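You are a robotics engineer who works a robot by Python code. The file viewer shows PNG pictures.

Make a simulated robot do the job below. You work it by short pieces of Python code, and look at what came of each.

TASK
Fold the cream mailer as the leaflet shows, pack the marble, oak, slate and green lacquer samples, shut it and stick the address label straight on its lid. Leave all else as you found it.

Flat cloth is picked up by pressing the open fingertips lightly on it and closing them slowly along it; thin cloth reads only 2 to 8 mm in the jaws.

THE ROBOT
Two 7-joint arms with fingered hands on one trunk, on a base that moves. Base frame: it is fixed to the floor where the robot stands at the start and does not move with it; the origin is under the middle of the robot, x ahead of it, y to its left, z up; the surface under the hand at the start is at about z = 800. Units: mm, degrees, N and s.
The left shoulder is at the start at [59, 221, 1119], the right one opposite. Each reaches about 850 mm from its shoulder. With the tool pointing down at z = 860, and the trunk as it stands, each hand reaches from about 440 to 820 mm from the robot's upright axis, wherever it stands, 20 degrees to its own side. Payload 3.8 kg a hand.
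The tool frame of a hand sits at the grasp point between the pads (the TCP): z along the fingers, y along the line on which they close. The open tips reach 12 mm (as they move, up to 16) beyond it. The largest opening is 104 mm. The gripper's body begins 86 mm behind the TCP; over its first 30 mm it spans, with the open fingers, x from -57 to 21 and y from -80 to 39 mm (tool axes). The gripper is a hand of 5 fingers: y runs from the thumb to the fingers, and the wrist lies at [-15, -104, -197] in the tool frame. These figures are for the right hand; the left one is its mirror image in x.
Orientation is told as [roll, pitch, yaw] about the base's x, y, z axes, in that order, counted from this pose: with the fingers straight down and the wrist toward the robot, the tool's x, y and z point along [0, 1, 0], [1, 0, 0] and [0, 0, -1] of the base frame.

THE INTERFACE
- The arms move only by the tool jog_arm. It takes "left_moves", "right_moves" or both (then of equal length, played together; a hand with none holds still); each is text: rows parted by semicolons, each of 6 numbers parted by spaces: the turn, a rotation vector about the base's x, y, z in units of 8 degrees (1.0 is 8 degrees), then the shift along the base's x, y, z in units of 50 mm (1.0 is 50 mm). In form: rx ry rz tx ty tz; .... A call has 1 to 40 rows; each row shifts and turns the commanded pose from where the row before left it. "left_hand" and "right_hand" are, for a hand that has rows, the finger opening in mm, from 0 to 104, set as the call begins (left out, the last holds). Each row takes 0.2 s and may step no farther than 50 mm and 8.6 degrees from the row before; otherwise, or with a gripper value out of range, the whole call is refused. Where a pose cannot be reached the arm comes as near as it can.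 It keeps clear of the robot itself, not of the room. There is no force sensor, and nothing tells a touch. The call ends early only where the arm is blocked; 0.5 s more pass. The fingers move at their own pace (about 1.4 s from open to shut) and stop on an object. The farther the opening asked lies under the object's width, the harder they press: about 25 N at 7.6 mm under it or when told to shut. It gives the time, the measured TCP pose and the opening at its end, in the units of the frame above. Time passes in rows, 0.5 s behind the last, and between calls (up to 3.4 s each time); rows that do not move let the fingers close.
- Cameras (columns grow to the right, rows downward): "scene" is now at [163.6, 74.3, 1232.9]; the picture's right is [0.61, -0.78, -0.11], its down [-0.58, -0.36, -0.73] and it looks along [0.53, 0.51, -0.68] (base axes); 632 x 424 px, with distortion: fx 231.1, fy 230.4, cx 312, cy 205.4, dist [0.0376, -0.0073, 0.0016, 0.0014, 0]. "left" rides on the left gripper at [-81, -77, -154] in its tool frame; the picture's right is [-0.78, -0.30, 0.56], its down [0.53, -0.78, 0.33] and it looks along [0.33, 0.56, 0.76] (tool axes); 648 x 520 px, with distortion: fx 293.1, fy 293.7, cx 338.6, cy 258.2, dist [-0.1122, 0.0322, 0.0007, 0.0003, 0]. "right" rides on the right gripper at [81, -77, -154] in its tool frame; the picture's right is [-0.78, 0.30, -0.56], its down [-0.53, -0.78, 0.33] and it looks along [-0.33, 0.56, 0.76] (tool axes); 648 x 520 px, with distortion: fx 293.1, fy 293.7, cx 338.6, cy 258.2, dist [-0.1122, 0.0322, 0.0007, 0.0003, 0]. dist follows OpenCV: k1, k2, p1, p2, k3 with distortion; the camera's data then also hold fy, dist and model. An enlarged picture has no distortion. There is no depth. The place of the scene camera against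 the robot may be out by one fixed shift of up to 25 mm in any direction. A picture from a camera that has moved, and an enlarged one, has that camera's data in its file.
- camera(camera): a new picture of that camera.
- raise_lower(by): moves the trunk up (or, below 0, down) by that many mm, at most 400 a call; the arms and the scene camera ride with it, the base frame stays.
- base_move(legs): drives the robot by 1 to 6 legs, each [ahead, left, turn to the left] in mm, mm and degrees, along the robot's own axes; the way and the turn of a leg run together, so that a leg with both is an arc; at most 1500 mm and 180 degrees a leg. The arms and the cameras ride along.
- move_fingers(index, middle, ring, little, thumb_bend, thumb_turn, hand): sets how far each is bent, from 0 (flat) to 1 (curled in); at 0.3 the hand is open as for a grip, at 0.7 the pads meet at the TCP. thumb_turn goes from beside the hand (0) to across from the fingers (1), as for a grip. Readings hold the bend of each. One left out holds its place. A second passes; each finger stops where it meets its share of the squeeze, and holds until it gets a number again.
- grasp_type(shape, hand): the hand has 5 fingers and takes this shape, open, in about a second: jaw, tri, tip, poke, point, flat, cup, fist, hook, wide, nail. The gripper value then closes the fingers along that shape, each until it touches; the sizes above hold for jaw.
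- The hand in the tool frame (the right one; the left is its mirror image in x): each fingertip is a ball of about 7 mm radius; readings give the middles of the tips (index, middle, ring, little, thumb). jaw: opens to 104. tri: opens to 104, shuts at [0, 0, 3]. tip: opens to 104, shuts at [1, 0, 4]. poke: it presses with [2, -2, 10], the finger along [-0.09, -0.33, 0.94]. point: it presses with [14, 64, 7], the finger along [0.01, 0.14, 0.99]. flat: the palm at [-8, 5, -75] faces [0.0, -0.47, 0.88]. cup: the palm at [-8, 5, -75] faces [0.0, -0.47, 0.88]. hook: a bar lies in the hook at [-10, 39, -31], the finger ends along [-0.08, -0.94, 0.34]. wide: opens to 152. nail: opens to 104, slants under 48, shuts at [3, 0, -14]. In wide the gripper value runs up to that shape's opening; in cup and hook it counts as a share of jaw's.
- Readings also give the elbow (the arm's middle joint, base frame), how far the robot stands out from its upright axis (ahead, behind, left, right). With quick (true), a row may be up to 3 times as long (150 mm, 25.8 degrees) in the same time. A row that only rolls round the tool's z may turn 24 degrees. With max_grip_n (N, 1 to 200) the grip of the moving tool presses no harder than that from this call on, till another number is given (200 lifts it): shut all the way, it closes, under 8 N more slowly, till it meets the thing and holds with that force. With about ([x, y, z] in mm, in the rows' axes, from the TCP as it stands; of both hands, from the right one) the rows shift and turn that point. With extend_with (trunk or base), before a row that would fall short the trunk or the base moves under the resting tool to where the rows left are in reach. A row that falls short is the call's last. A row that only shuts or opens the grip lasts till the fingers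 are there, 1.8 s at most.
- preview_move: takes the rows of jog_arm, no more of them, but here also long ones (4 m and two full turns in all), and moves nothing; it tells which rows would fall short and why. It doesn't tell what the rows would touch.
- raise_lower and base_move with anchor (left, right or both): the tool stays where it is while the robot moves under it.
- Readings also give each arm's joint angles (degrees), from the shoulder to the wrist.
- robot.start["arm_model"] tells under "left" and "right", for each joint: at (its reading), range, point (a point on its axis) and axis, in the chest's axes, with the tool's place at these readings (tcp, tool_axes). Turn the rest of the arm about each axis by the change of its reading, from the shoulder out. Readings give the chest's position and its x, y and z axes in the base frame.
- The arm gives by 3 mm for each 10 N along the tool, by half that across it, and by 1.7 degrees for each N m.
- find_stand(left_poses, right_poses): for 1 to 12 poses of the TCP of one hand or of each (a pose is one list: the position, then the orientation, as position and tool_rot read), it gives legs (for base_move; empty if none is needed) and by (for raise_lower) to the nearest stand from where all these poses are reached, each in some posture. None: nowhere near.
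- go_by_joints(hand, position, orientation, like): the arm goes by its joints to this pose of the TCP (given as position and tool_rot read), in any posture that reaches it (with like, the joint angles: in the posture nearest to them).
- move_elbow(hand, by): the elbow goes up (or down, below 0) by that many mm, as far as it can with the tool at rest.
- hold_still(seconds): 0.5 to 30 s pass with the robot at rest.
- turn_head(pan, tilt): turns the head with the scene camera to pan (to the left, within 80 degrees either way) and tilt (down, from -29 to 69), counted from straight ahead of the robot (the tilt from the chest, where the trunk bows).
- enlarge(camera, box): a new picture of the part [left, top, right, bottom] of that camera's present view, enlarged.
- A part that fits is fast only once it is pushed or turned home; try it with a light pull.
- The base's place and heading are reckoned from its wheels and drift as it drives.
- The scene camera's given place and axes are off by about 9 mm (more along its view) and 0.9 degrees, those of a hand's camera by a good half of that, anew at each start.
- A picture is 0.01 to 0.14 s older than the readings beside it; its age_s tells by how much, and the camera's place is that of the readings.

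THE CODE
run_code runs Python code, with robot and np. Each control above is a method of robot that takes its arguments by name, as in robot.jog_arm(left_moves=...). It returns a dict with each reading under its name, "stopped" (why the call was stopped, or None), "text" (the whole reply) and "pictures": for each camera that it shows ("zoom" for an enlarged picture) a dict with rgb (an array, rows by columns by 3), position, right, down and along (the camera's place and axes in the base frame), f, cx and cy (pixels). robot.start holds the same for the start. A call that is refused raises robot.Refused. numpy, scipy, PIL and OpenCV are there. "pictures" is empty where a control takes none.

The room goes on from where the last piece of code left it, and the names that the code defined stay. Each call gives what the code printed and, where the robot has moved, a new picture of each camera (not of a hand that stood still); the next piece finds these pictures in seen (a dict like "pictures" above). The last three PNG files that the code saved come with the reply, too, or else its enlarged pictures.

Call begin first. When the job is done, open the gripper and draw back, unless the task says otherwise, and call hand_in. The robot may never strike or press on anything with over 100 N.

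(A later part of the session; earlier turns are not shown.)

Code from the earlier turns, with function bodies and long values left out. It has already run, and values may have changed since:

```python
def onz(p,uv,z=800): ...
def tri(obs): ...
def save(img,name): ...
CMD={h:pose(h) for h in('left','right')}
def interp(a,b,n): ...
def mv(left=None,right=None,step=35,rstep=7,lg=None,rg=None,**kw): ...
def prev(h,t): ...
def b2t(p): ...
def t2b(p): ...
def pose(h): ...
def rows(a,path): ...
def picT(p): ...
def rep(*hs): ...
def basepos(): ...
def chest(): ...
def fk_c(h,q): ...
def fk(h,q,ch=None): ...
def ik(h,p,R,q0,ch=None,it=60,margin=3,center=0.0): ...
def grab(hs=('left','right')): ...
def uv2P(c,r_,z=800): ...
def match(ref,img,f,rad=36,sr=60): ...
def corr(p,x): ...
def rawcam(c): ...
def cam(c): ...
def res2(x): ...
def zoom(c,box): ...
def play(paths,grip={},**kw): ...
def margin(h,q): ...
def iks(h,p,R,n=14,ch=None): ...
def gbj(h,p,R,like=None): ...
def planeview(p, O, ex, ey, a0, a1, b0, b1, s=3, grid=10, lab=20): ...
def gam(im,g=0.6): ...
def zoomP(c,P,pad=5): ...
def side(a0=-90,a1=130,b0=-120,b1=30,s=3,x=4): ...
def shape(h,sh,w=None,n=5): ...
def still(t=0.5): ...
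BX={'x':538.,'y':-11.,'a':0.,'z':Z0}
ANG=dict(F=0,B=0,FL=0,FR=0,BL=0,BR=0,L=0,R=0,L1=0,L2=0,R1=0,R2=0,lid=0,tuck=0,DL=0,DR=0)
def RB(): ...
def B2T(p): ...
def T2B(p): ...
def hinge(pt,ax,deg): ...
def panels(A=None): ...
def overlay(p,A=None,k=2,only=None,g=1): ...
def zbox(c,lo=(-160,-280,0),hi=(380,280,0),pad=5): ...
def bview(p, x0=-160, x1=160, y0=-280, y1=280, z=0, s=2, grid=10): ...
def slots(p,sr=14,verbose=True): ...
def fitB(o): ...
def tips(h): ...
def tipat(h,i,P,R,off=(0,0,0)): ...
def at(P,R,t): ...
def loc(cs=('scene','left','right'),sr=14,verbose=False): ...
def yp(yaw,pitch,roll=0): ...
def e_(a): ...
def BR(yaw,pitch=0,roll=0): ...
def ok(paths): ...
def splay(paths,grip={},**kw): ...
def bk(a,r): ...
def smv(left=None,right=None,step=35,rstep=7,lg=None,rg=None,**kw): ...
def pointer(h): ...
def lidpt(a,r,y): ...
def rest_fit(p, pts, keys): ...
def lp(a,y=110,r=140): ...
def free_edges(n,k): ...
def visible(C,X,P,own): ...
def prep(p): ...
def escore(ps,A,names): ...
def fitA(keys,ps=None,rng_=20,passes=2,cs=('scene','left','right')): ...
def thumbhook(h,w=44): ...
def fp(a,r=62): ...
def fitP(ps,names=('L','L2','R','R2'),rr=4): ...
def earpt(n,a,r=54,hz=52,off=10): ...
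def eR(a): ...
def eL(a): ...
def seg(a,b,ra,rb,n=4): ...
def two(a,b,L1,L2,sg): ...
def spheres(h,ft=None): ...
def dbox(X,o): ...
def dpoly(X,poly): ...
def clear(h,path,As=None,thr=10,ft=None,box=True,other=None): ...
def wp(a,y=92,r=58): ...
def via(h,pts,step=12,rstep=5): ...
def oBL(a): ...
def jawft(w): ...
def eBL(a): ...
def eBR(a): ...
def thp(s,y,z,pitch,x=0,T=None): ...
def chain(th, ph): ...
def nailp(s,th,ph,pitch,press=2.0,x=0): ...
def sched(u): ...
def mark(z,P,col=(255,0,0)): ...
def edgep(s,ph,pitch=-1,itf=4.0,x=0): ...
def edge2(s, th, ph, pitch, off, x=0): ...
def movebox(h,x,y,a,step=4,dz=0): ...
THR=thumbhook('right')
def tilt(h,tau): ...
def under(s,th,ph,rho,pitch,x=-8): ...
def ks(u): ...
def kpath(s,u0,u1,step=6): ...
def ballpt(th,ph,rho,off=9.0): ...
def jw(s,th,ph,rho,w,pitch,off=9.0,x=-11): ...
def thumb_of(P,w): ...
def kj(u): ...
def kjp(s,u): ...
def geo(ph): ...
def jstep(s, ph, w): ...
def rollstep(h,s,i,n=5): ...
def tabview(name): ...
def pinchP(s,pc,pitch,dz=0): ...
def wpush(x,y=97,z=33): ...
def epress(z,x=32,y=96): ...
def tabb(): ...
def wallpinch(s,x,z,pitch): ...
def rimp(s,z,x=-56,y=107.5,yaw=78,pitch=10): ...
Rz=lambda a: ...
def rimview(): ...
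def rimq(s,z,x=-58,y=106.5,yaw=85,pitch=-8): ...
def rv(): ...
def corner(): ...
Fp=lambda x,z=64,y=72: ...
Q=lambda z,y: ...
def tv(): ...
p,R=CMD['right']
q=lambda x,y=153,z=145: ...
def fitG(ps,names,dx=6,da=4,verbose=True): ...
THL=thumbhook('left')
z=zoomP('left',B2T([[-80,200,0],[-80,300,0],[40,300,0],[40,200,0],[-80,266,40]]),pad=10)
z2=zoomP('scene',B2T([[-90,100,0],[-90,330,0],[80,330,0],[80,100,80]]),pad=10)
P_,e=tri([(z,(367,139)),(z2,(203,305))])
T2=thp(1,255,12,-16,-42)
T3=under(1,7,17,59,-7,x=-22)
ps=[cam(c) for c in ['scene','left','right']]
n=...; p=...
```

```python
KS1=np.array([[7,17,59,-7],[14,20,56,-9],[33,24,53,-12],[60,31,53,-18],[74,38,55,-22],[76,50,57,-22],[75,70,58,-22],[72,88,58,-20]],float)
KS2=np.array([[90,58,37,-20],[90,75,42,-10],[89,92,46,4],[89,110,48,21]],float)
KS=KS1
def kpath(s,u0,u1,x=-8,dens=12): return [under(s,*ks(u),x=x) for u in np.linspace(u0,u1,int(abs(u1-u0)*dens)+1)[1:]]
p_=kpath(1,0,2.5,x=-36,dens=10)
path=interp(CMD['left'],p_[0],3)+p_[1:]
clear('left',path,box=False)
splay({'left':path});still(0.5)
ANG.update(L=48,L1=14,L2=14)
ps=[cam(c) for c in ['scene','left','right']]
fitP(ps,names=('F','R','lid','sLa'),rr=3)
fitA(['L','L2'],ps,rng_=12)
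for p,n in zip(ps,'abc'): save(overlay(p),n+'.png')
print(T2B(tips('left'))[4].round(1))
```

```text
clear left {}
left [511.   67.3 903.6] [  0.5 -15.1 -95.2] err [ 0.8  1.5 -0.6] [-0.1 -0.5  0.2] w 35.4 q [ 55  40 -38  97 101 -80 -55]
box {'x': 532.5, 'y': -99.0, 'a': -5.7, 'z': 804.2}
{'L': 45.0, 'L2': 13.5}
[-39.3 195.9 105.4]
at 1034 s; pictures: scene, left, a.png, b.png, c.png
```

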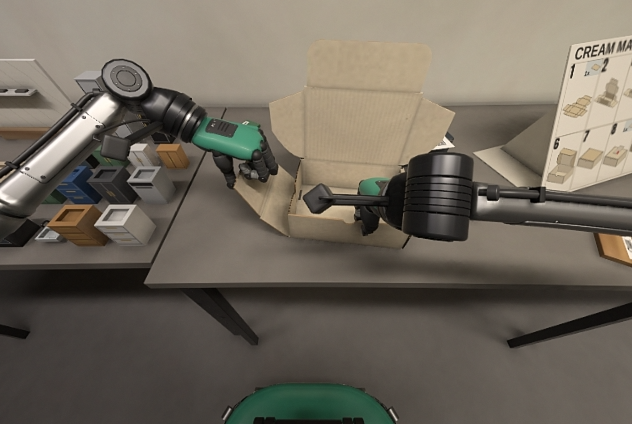

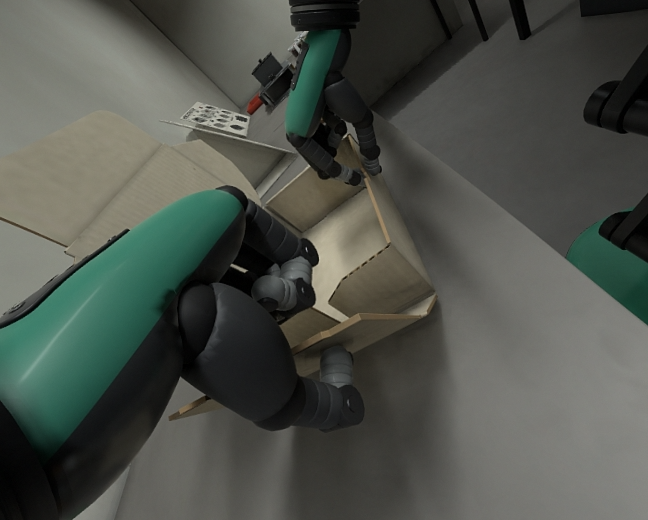

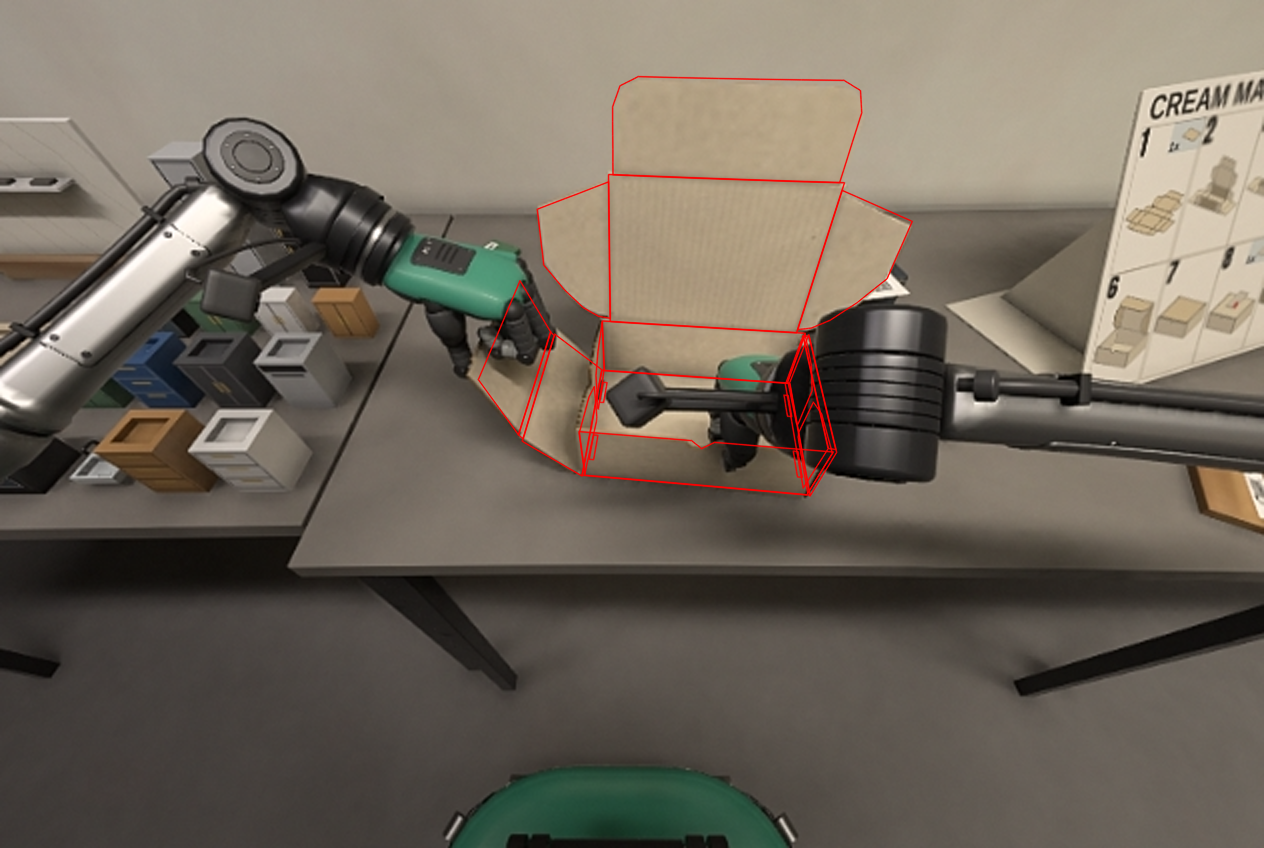

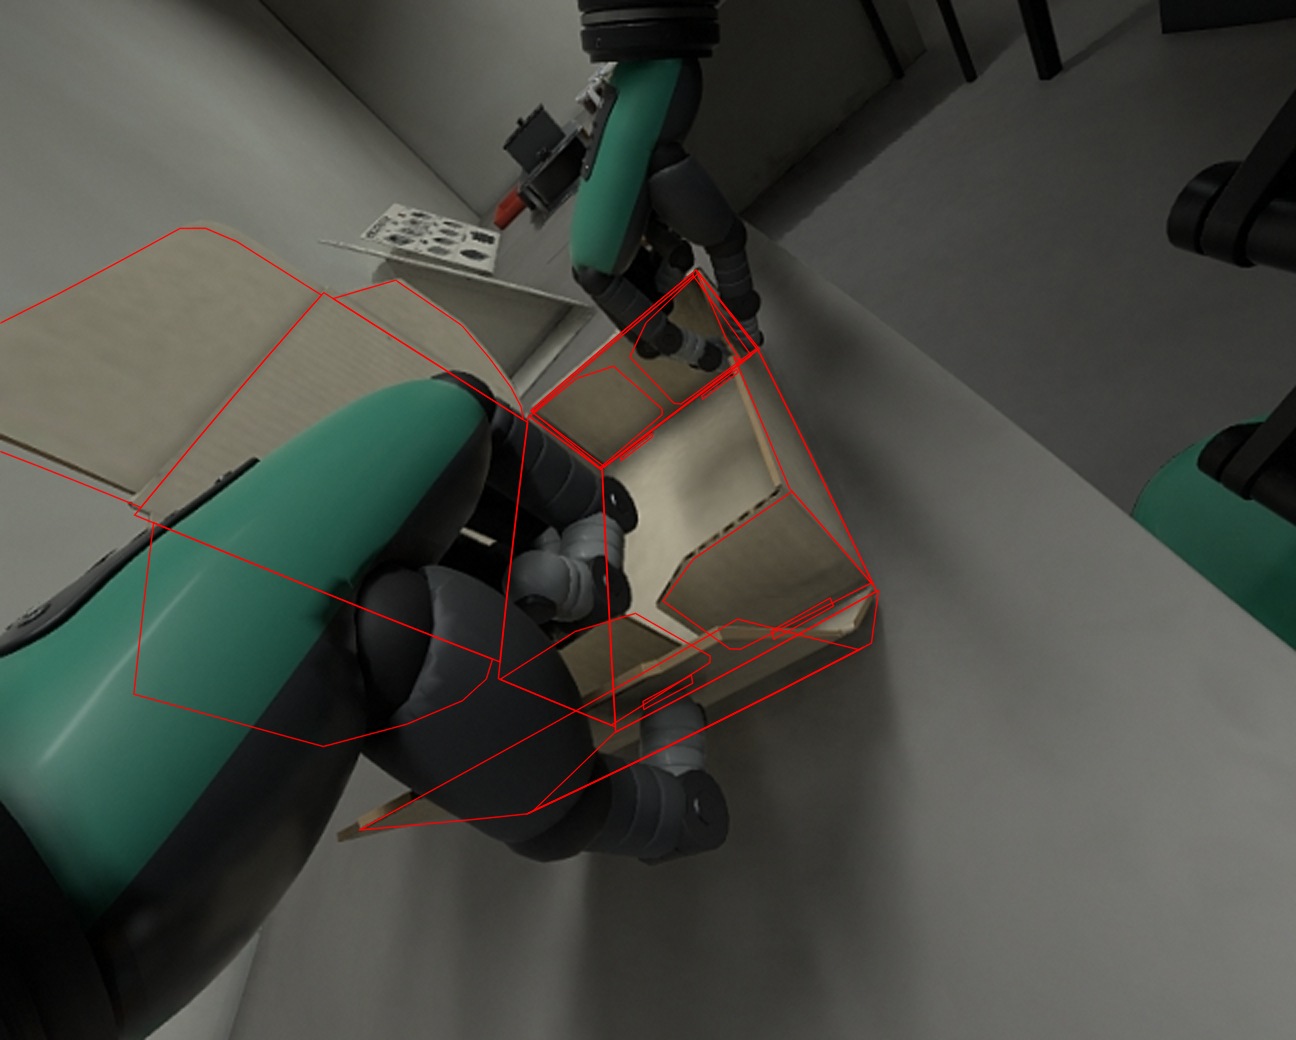

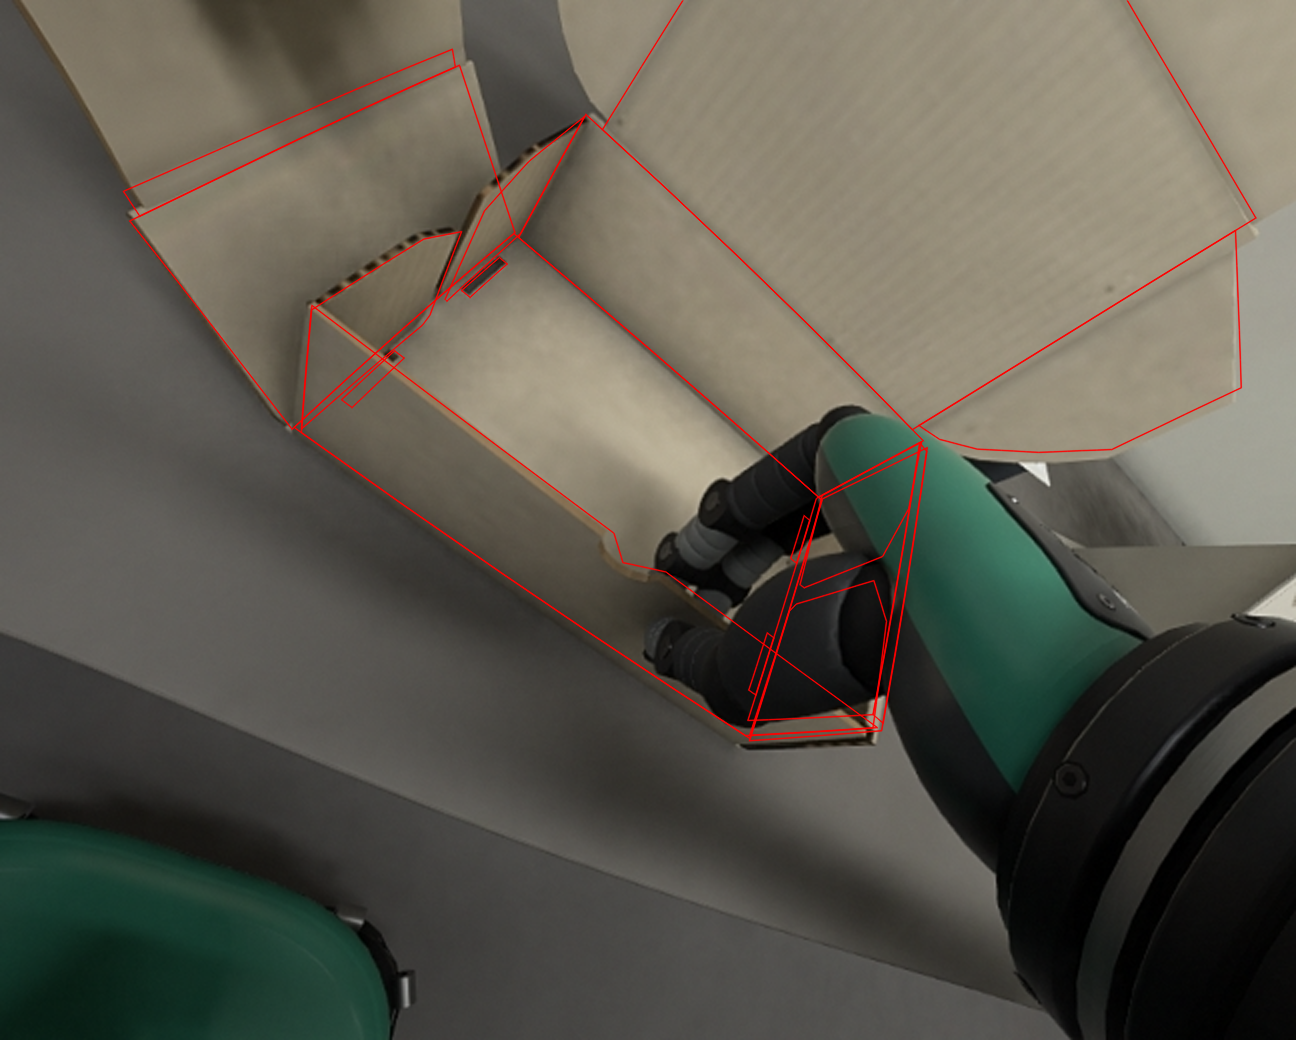

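```python
BX.update(x=531.5,y=-97.5,a=-6.3)
p_=kpath(1,2.5,4.2,x=-36,dens=10)
path=interp(CMD['left'],p_[0],2)+p_[1:]
clear('left',path,box=False)
splay({'left':path});still(0.5)
ANG.update(L=75,L1=19,L2=19)
ps=[cam(c) for c in ['scene','left','right']]
fitP(ps,names=('F','R','lid','sLa'),rr=3)
fitA(['L','L2'],ps,rng_=12)
for p,n in zip(ps,'abc'): save(overlay(p),n+'.png')
print(T2B(tips('left'))[4].round(1))
```

```text
clear left {}
left [508.2  -9.3 930.5] [  0.4 -22.4 -96.5] err [ 2.5  1.  -1.9] [-0.4 -0.3 -0. ] w 35.7 q [ 57  32 -39  97 100 -76 -51]
box {'x': 531.2, 'y': -97.5, 'a': -7.5, 'z': 804.2}
{'L': 84.0, 'L2': 20.5}
[-36.1 117.6 128.4]
at 1039 s; pictures: scene, left, a.png, b.png, c.png
```

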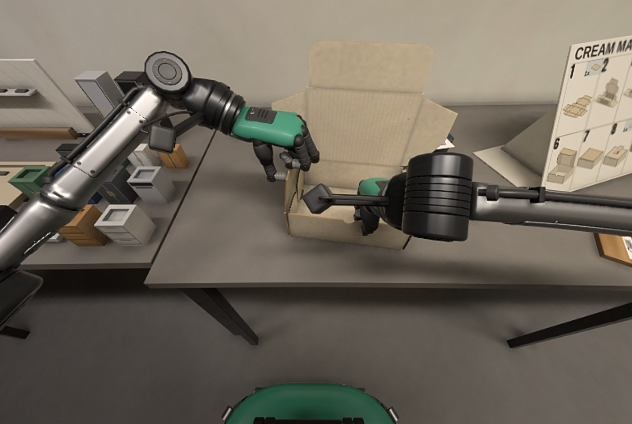

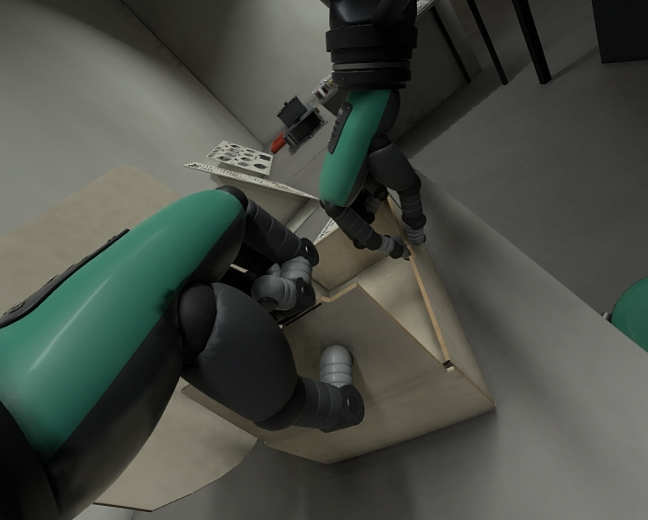

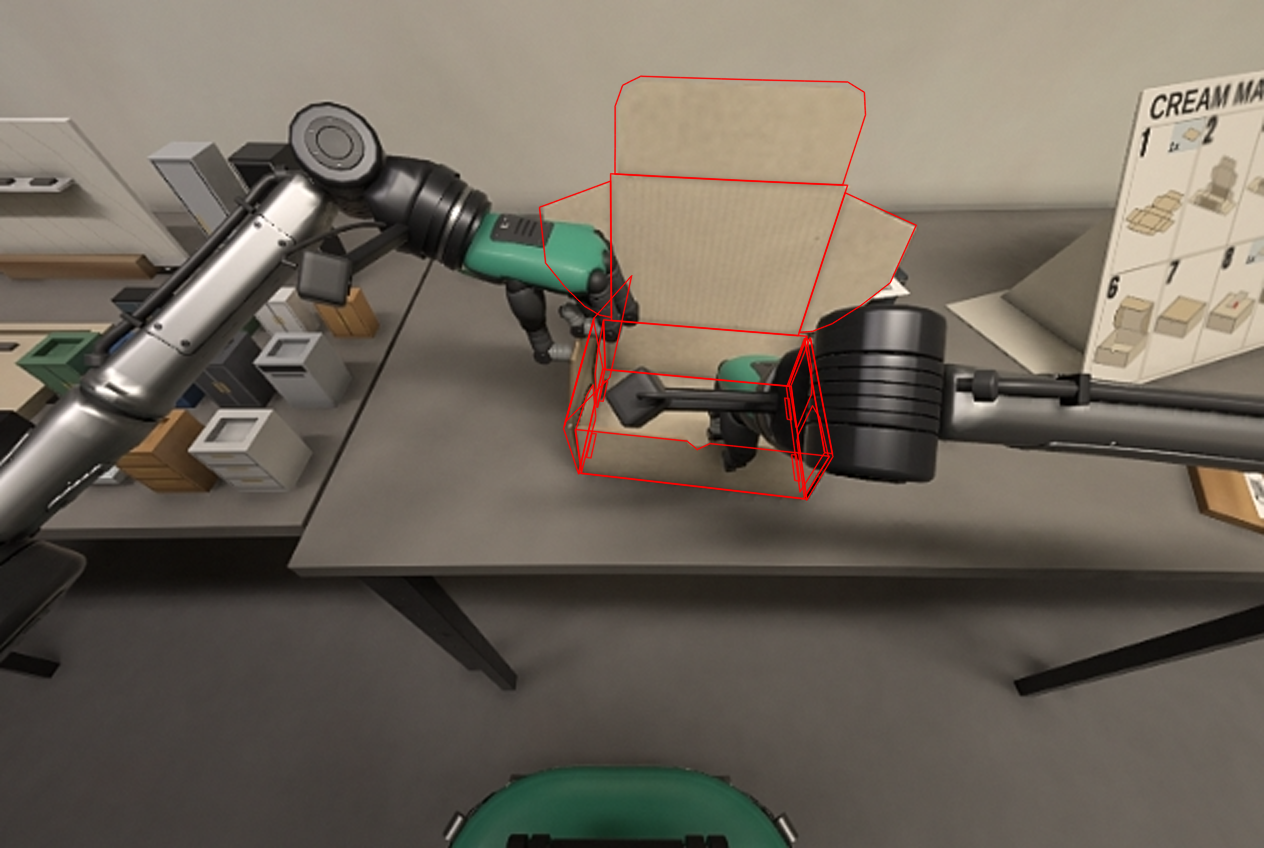

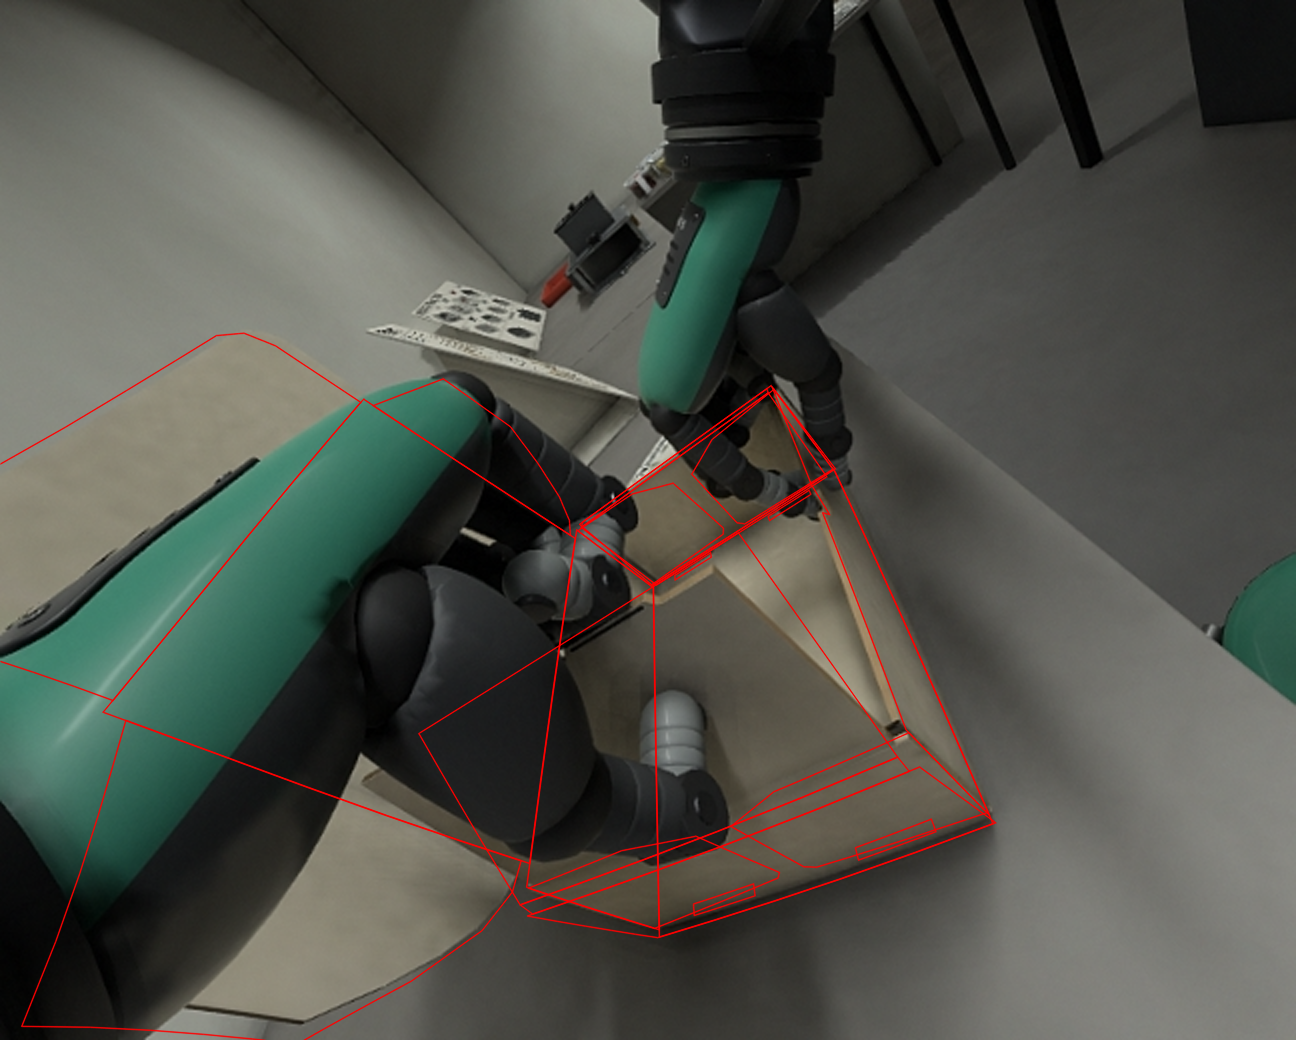

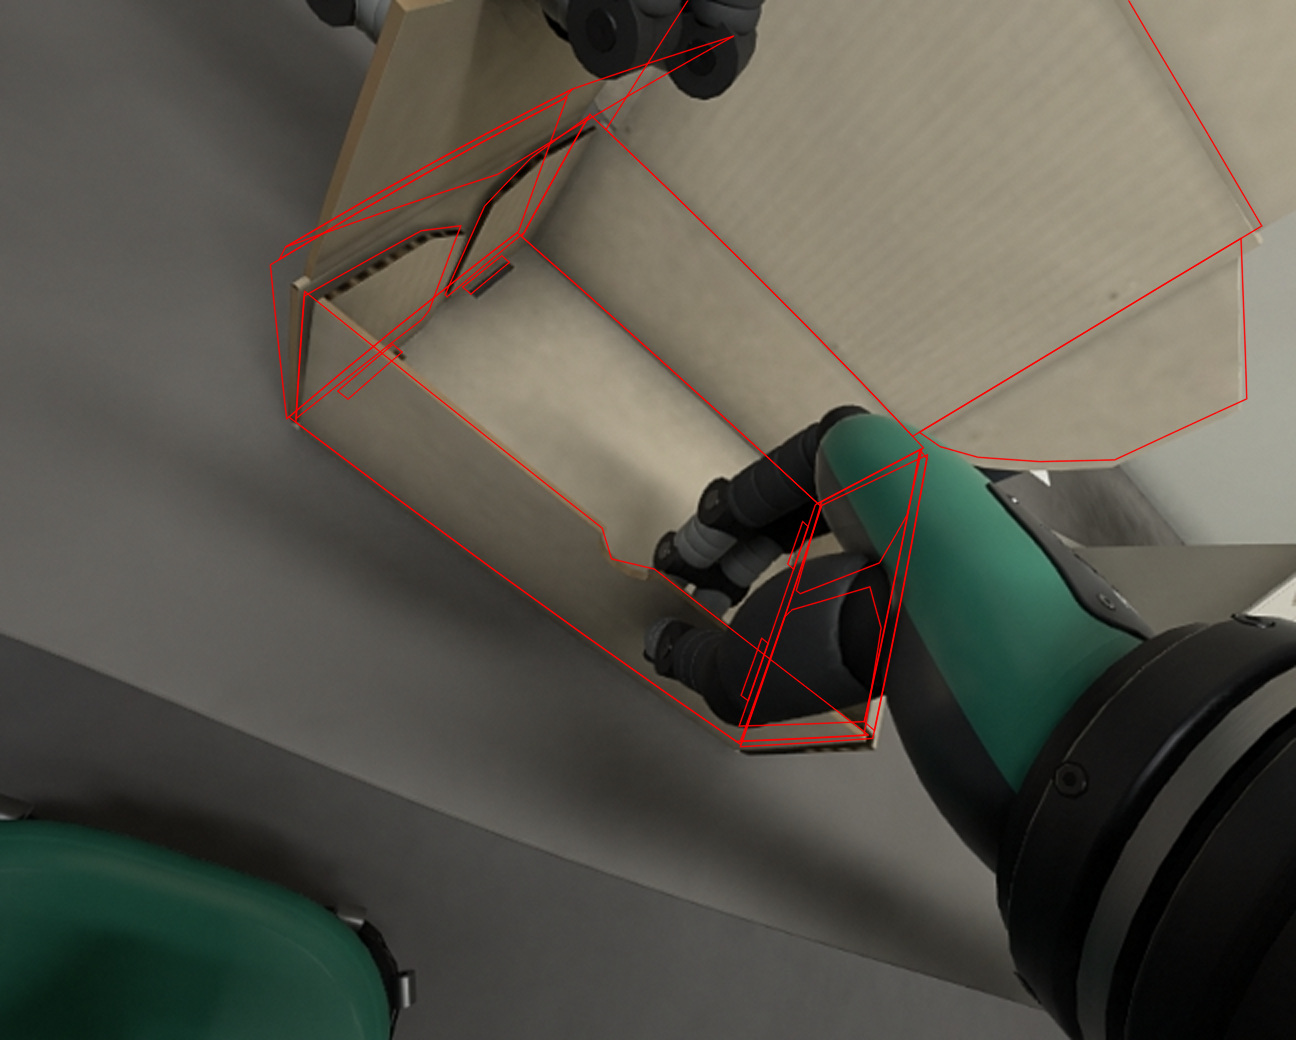

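```python
BX.update(x=531.7,y=-98.7,a=-7.1);ANG.update(L=90,L1=5,L2=5)
def under2(s,th,ph,rho,pitch,x=-36,roll=0):
    b=ballpt(th,ph,rho);return at(B2T([x,s*b[0],b[1]]),BR(-90*s,pitch,roll),THL if s>0 else THR)
for roll in (0,-10,10):
    P=under2(1,89,110,48,21,-34,roll);print(roll,T2B(P[0]+P[1]@[-81,-77,-154]).round(0),T2B(P[0]+P[1]@[15,-104,-197]).round(0));clear('left',[P],thr=30,As=[dict(L=90,L1=55,L2=55)])
p_=kpath(1,4.2,7,x=-35,dens=9)
path=interp(CMD['left'],p_[0],2)+p_[1:]
clear('left',path,box=False,thr=30)
splay({'left':path});still(0.5)
ANG.update(L=90,L1=29,L2=29)
ps=[cam(c) for c in ['scene','left','right']]
fitP(ps,names=('F','R','lid','sLa','L'),rr=3)
fitA(['L2'],ps,rng_=12)
for p,n in zip(ps,'abc'): save(overlay(p),n+'.png')
print(T2B(tips('left'))[4].round(1))
```

```text
0 [-114.   55.  216.] [-18.  64. 266.]
clear left {'index/hand': (-5, 0), 'body/hand': (-4, 0), 'cam/hand': (-2, 0), 'thumb/L2': (-1, 0), 'middle/hand': (10, 0), 'index/L2': (14, 0), 'middle/L2': (14, 0), 'ring/L2': (14, 0), 'thumb/L1': (14, 0), 'thumb/FL': (18, 0), 'thumb/L': (20, 0), 'little/L2': (22, 0), 'ring/hand': (26, 0), 'index/F': (28, 0)}
-10 [-89.  50. 227.] [ 13.  66. 261.]
clear left {'thumb/L2': (-1, 0), 'index/hand': (4, 0), 'body/hand': (7, 0), 'ring/L2': (10, 0), 'middle/L2': (12, 0), 'thumb/L1': (14, 0), 'index/L2': (15, 0), 'little/L2': (15, 0), 'middle/hand': (18, 0), 'thumb/FL': (18, 0), 'thumb/L': (20, 0), 'cam/hand': (25, 0)}
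10 [-137.   60.  201.] [-50.  64. 266.]
clear left {'cam/hand': (-21, 0), 'index/hand': (-11, 0), 'body/hand': (-10, 0), 'thumb/L2': (-1, 0), 'middle/hand': (0, 0), 'index/L2': (13, 0), 'thumb/L1': (14, 0), 'middle/L2': (16, 0), 'ring/hand': (17, 0), 'ring/L2': (18, 0), 'thumb/FL': (18, 0), 'thumb/L': (20, 0), 'index/F': (22, 0), 'little/L2': (28, 0)}
clear left {}
left [504.8 -45.3 902.7] [  0.2 -20.2 -97. ] err [ 1.2  1.3 -1.2] [-0.2 -0.2  0.2] w 34.6 q [ 57  27 -44  94  95 -74 -50]
box {'x': 533.2, 'y': -102.5, 'a': -7.7, 'z': 804.2}
{'L2': 32.5}
[-37.2  85.8 102.2]
at 1045 s; pictures: scene, left, a.png, b.png, c.png
```

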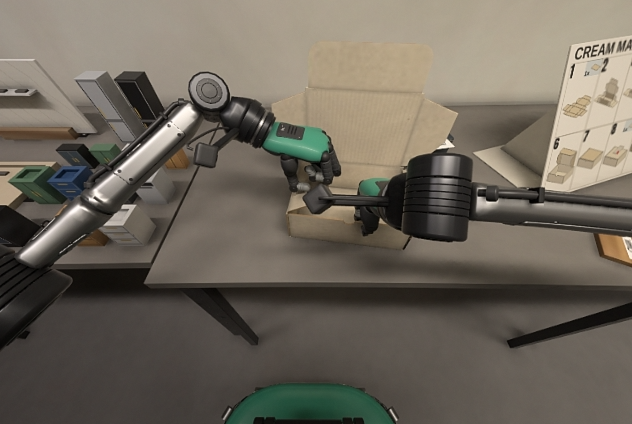

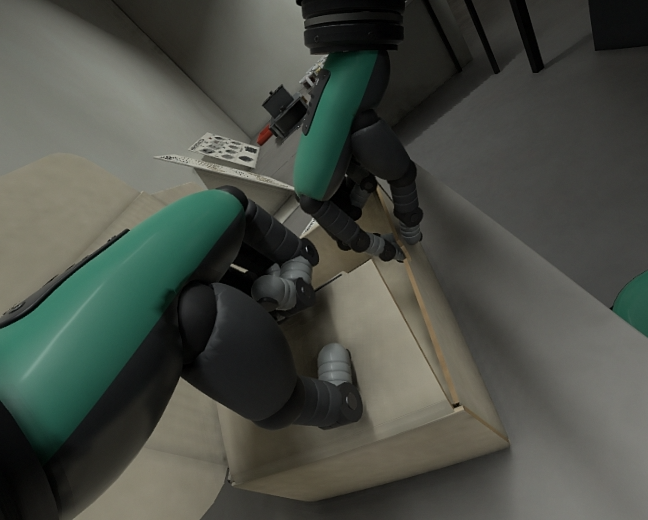

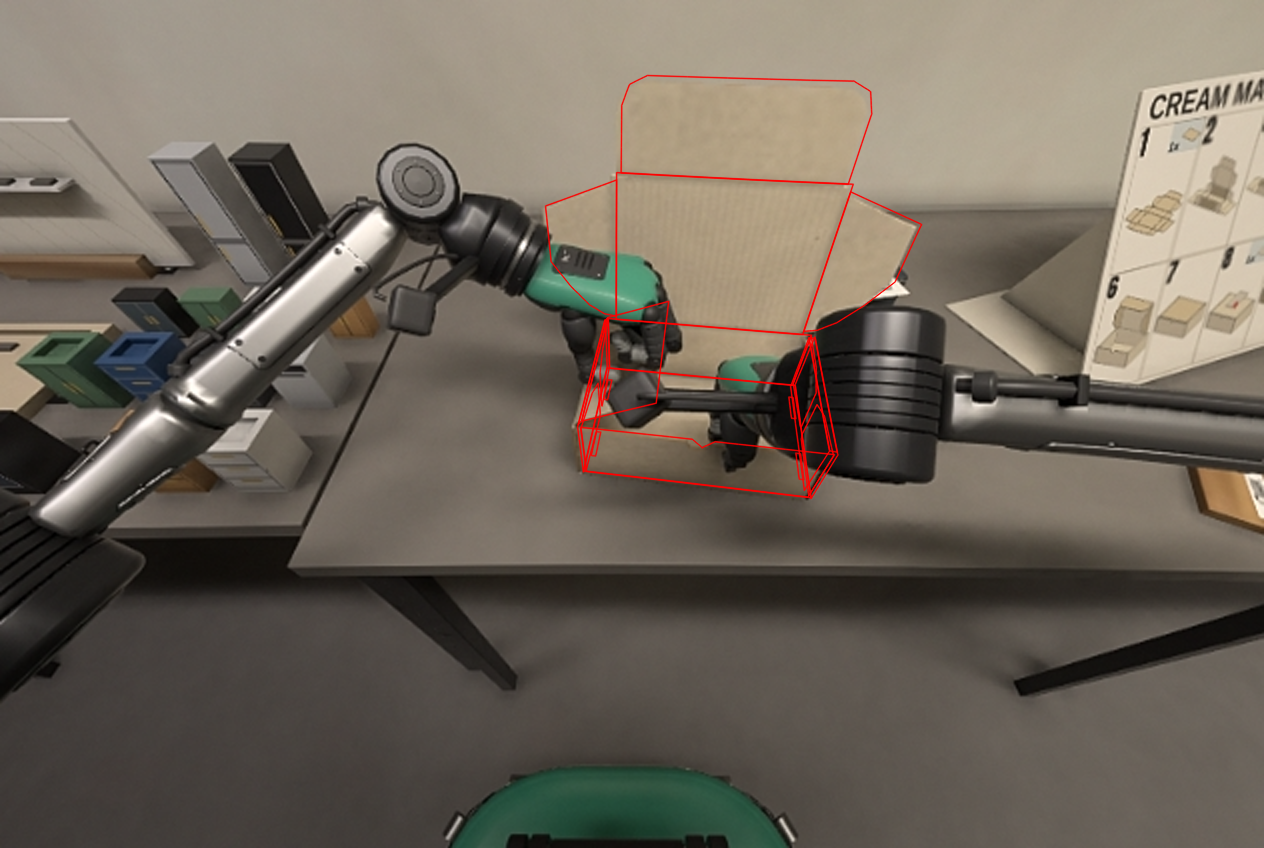

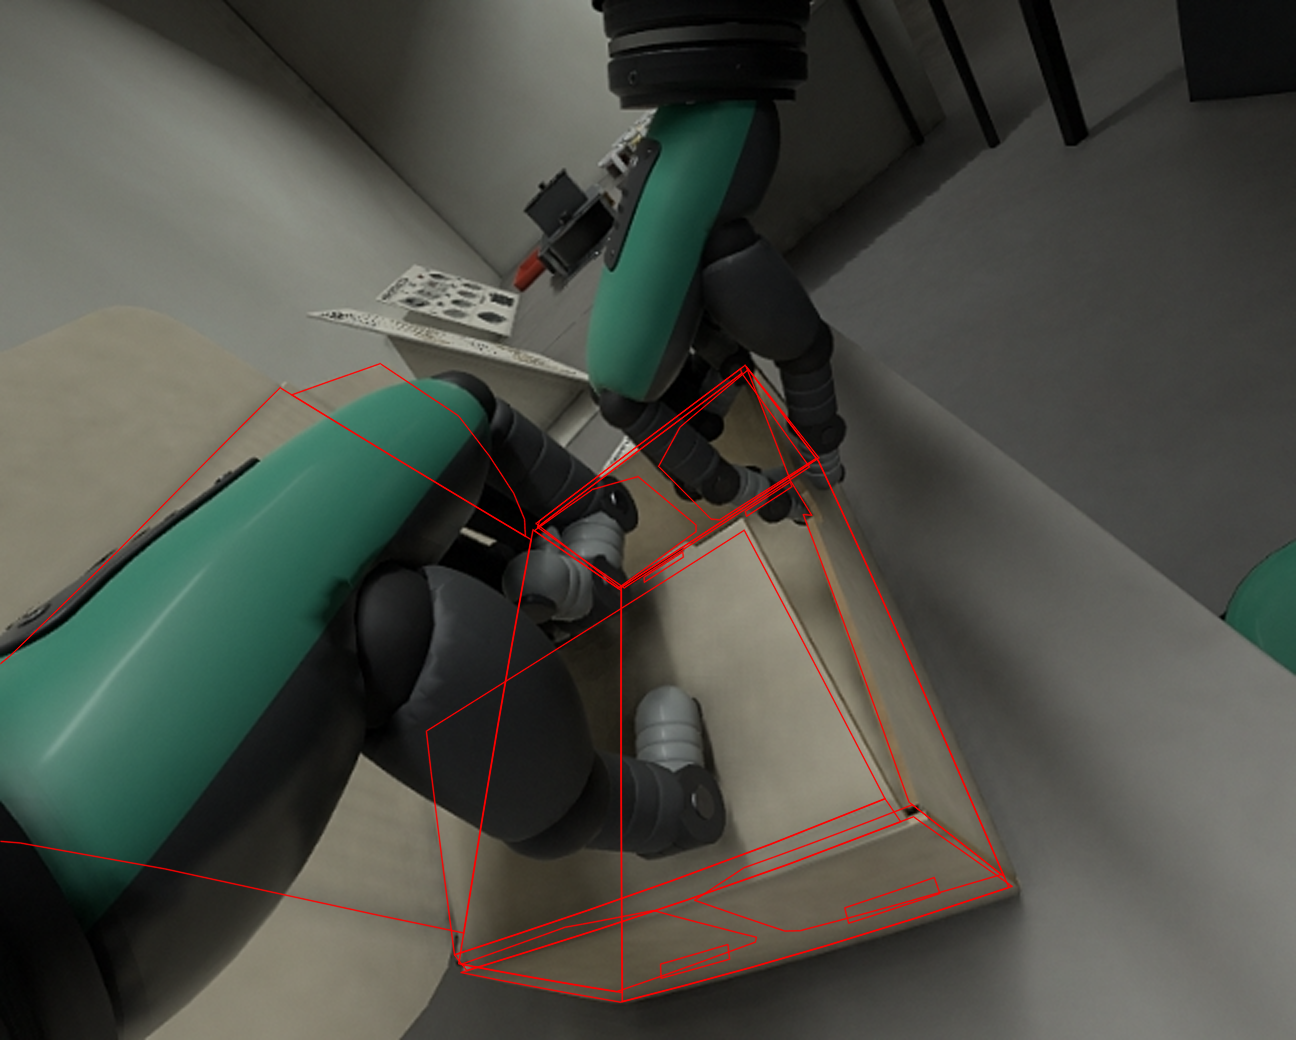

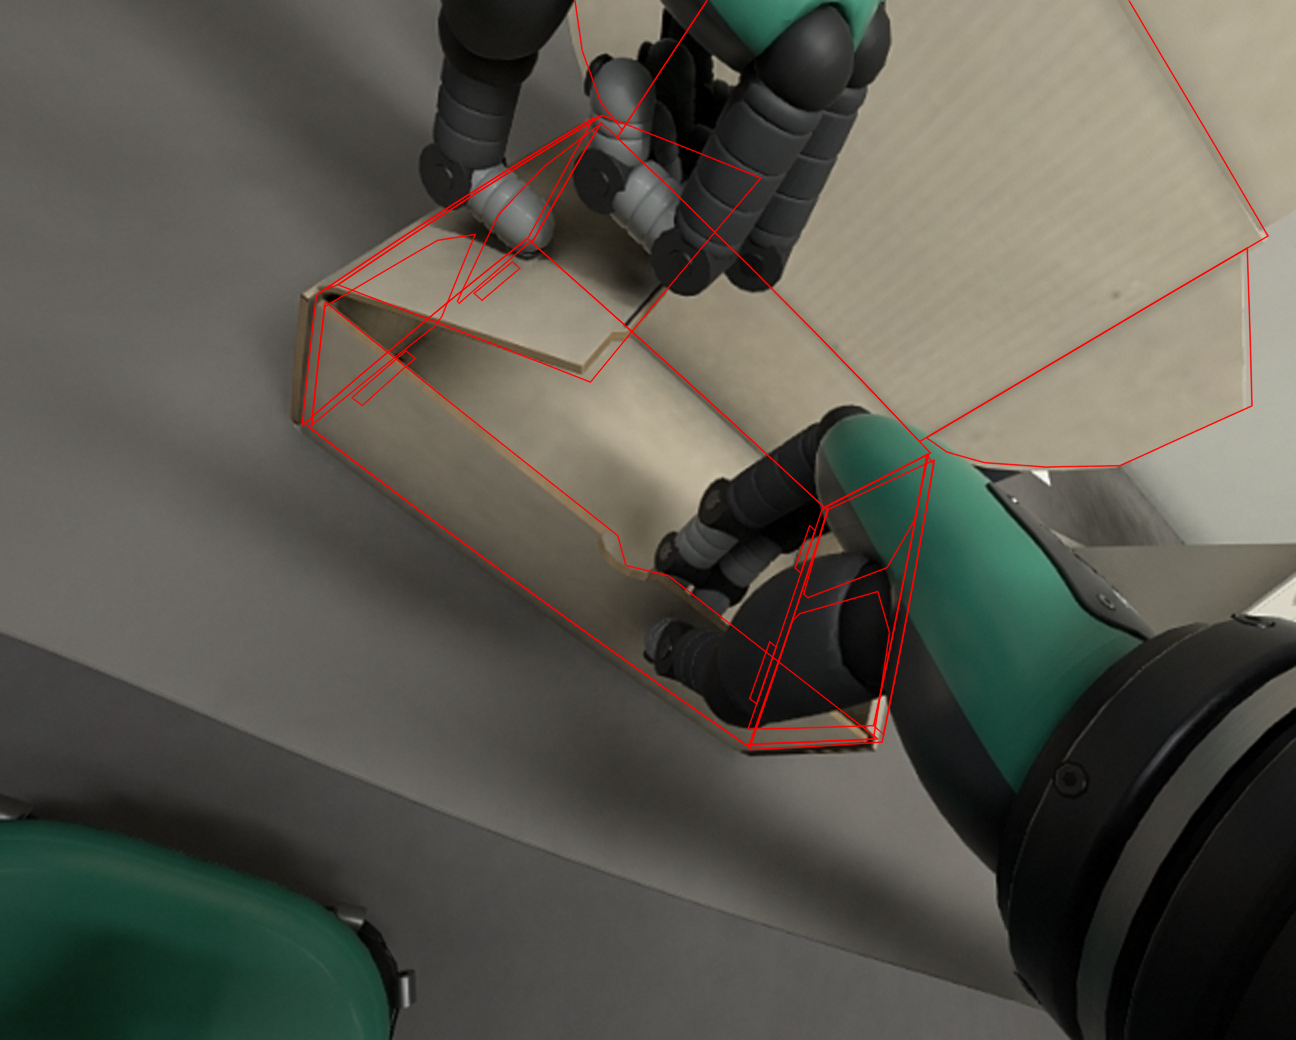

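```python
BX.update(x=532,y=-100.3,a=-7.4)
for pitch in (8,14):
  for roll in (-10,-15):
    P=under2(1,90,108,46,pitch,-30,roll);print(pitch,roll);clear('left',[P],thr=22,As=[dict(L=90,L1=54,L2=54)])
```

```text
8 -10
clear left {'thumb/L2': (-3, 0), 'index/hand': (10, 0), 'thumb/L1': (11, 0), 'thumb/FL': (13, 0), 'ring/L2': (14, 0), 'thumb/L': (16, 0), 'middle/L2': (17, 0), 'body/hand': (18, 0), 'index/L2': (19, 0), 'little/L2': (20, 0)}
8 -15
clear left {'thumb/L2': (-3, 0), 'index/hand': (11, 0), 'thumb/L1': (11, 0), 'ring/L2': (12, 0), 'thumb/FL': (13, 0), 'middle/L2': (16, 0), 'little/L2': (16, 0), 'thumb/L': (16, 0), 'index/L2': (19, 0), 'wrist/tuck': (21, 0)}
14 -10
clear left {'thumb/L2': (-1, 0), 'index/hand': (8, 0), 'ring/L2': (11, 0), 'thumb/L1': (12, 0), 'body/hand': (14, 0), 'middle/L2': (14, 0), 'thumb/FL': (15, 0), 'index/L2': (16, 0), 'little/L2': (17, 0), 'thumb/L': (18, 0), 'middle/hand': (22, 0)}
14 -15
clear left {'thumb/L2': (-1, 0), 'ring/L2': (9, 0), 'index/hand': (11, 0), 'thumb/L1': (12, 0), 'middle/L2': (13, 0), 'little/L2': (13, 0), 'thumb/FL': (15, 0), 'index/L2': (17, 0), 'thumb/L': (18, 0), 'body/hand': (19, 0), 'wrist/tuck': (21, 0)}
at 1045 s; pictures: none, as the robot has not moved
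```

```python
K3=np.array([[90,60,37,-20,-35,0],[90,76,41,-11,-34,-6],[90,92,45,0,-32,-11],[90,108,46,12,-30,-13]],float)
def k3(u): return [np.interp(u,np.arange(len(K3)),K3[:,i]) for i in range(6)]
p_=[under2(1,*k3(u)) for u in np.linspace(0,3,22)]
path=interp(CMD['left'],p_[0],2)+p_[1:]
clear('left',path,box=False,thr=20)
splay({'left':path});still(0.5)
ANG.update(L=90,L1=54,L2=54)
ps=[cam(c) for c in ['scene','left','right']]
fitP(ps,names=('F','R','lid','L'),rr=2)
fitA(['L2'],ps,rng_=12)
for p,n in zip(ps[1:],'abc'): save(overlay(p),n+'.png')
print(T2B(tips('left'))[4].round(1))
```

```text
clear left {'index/hand': (9, 19), 'body/hand': (18, 22)}
left [505.7 -59.  853. ] [-12.6  11.9 -97.4] err [ 1.7  2.6 -1.6] [-0.1 -0.4 -0.1] w 35.0 q [ 75  12 -62  74  84 -90 -36]
box {'x': 531.8, 'y': -100.8, 'a': -7.6, 'z': 804.2}
{'L2': 50.5}
[-30.1  64.4  69.8]
at 1050 s; pictures: scene, left, a.png, b.png
```

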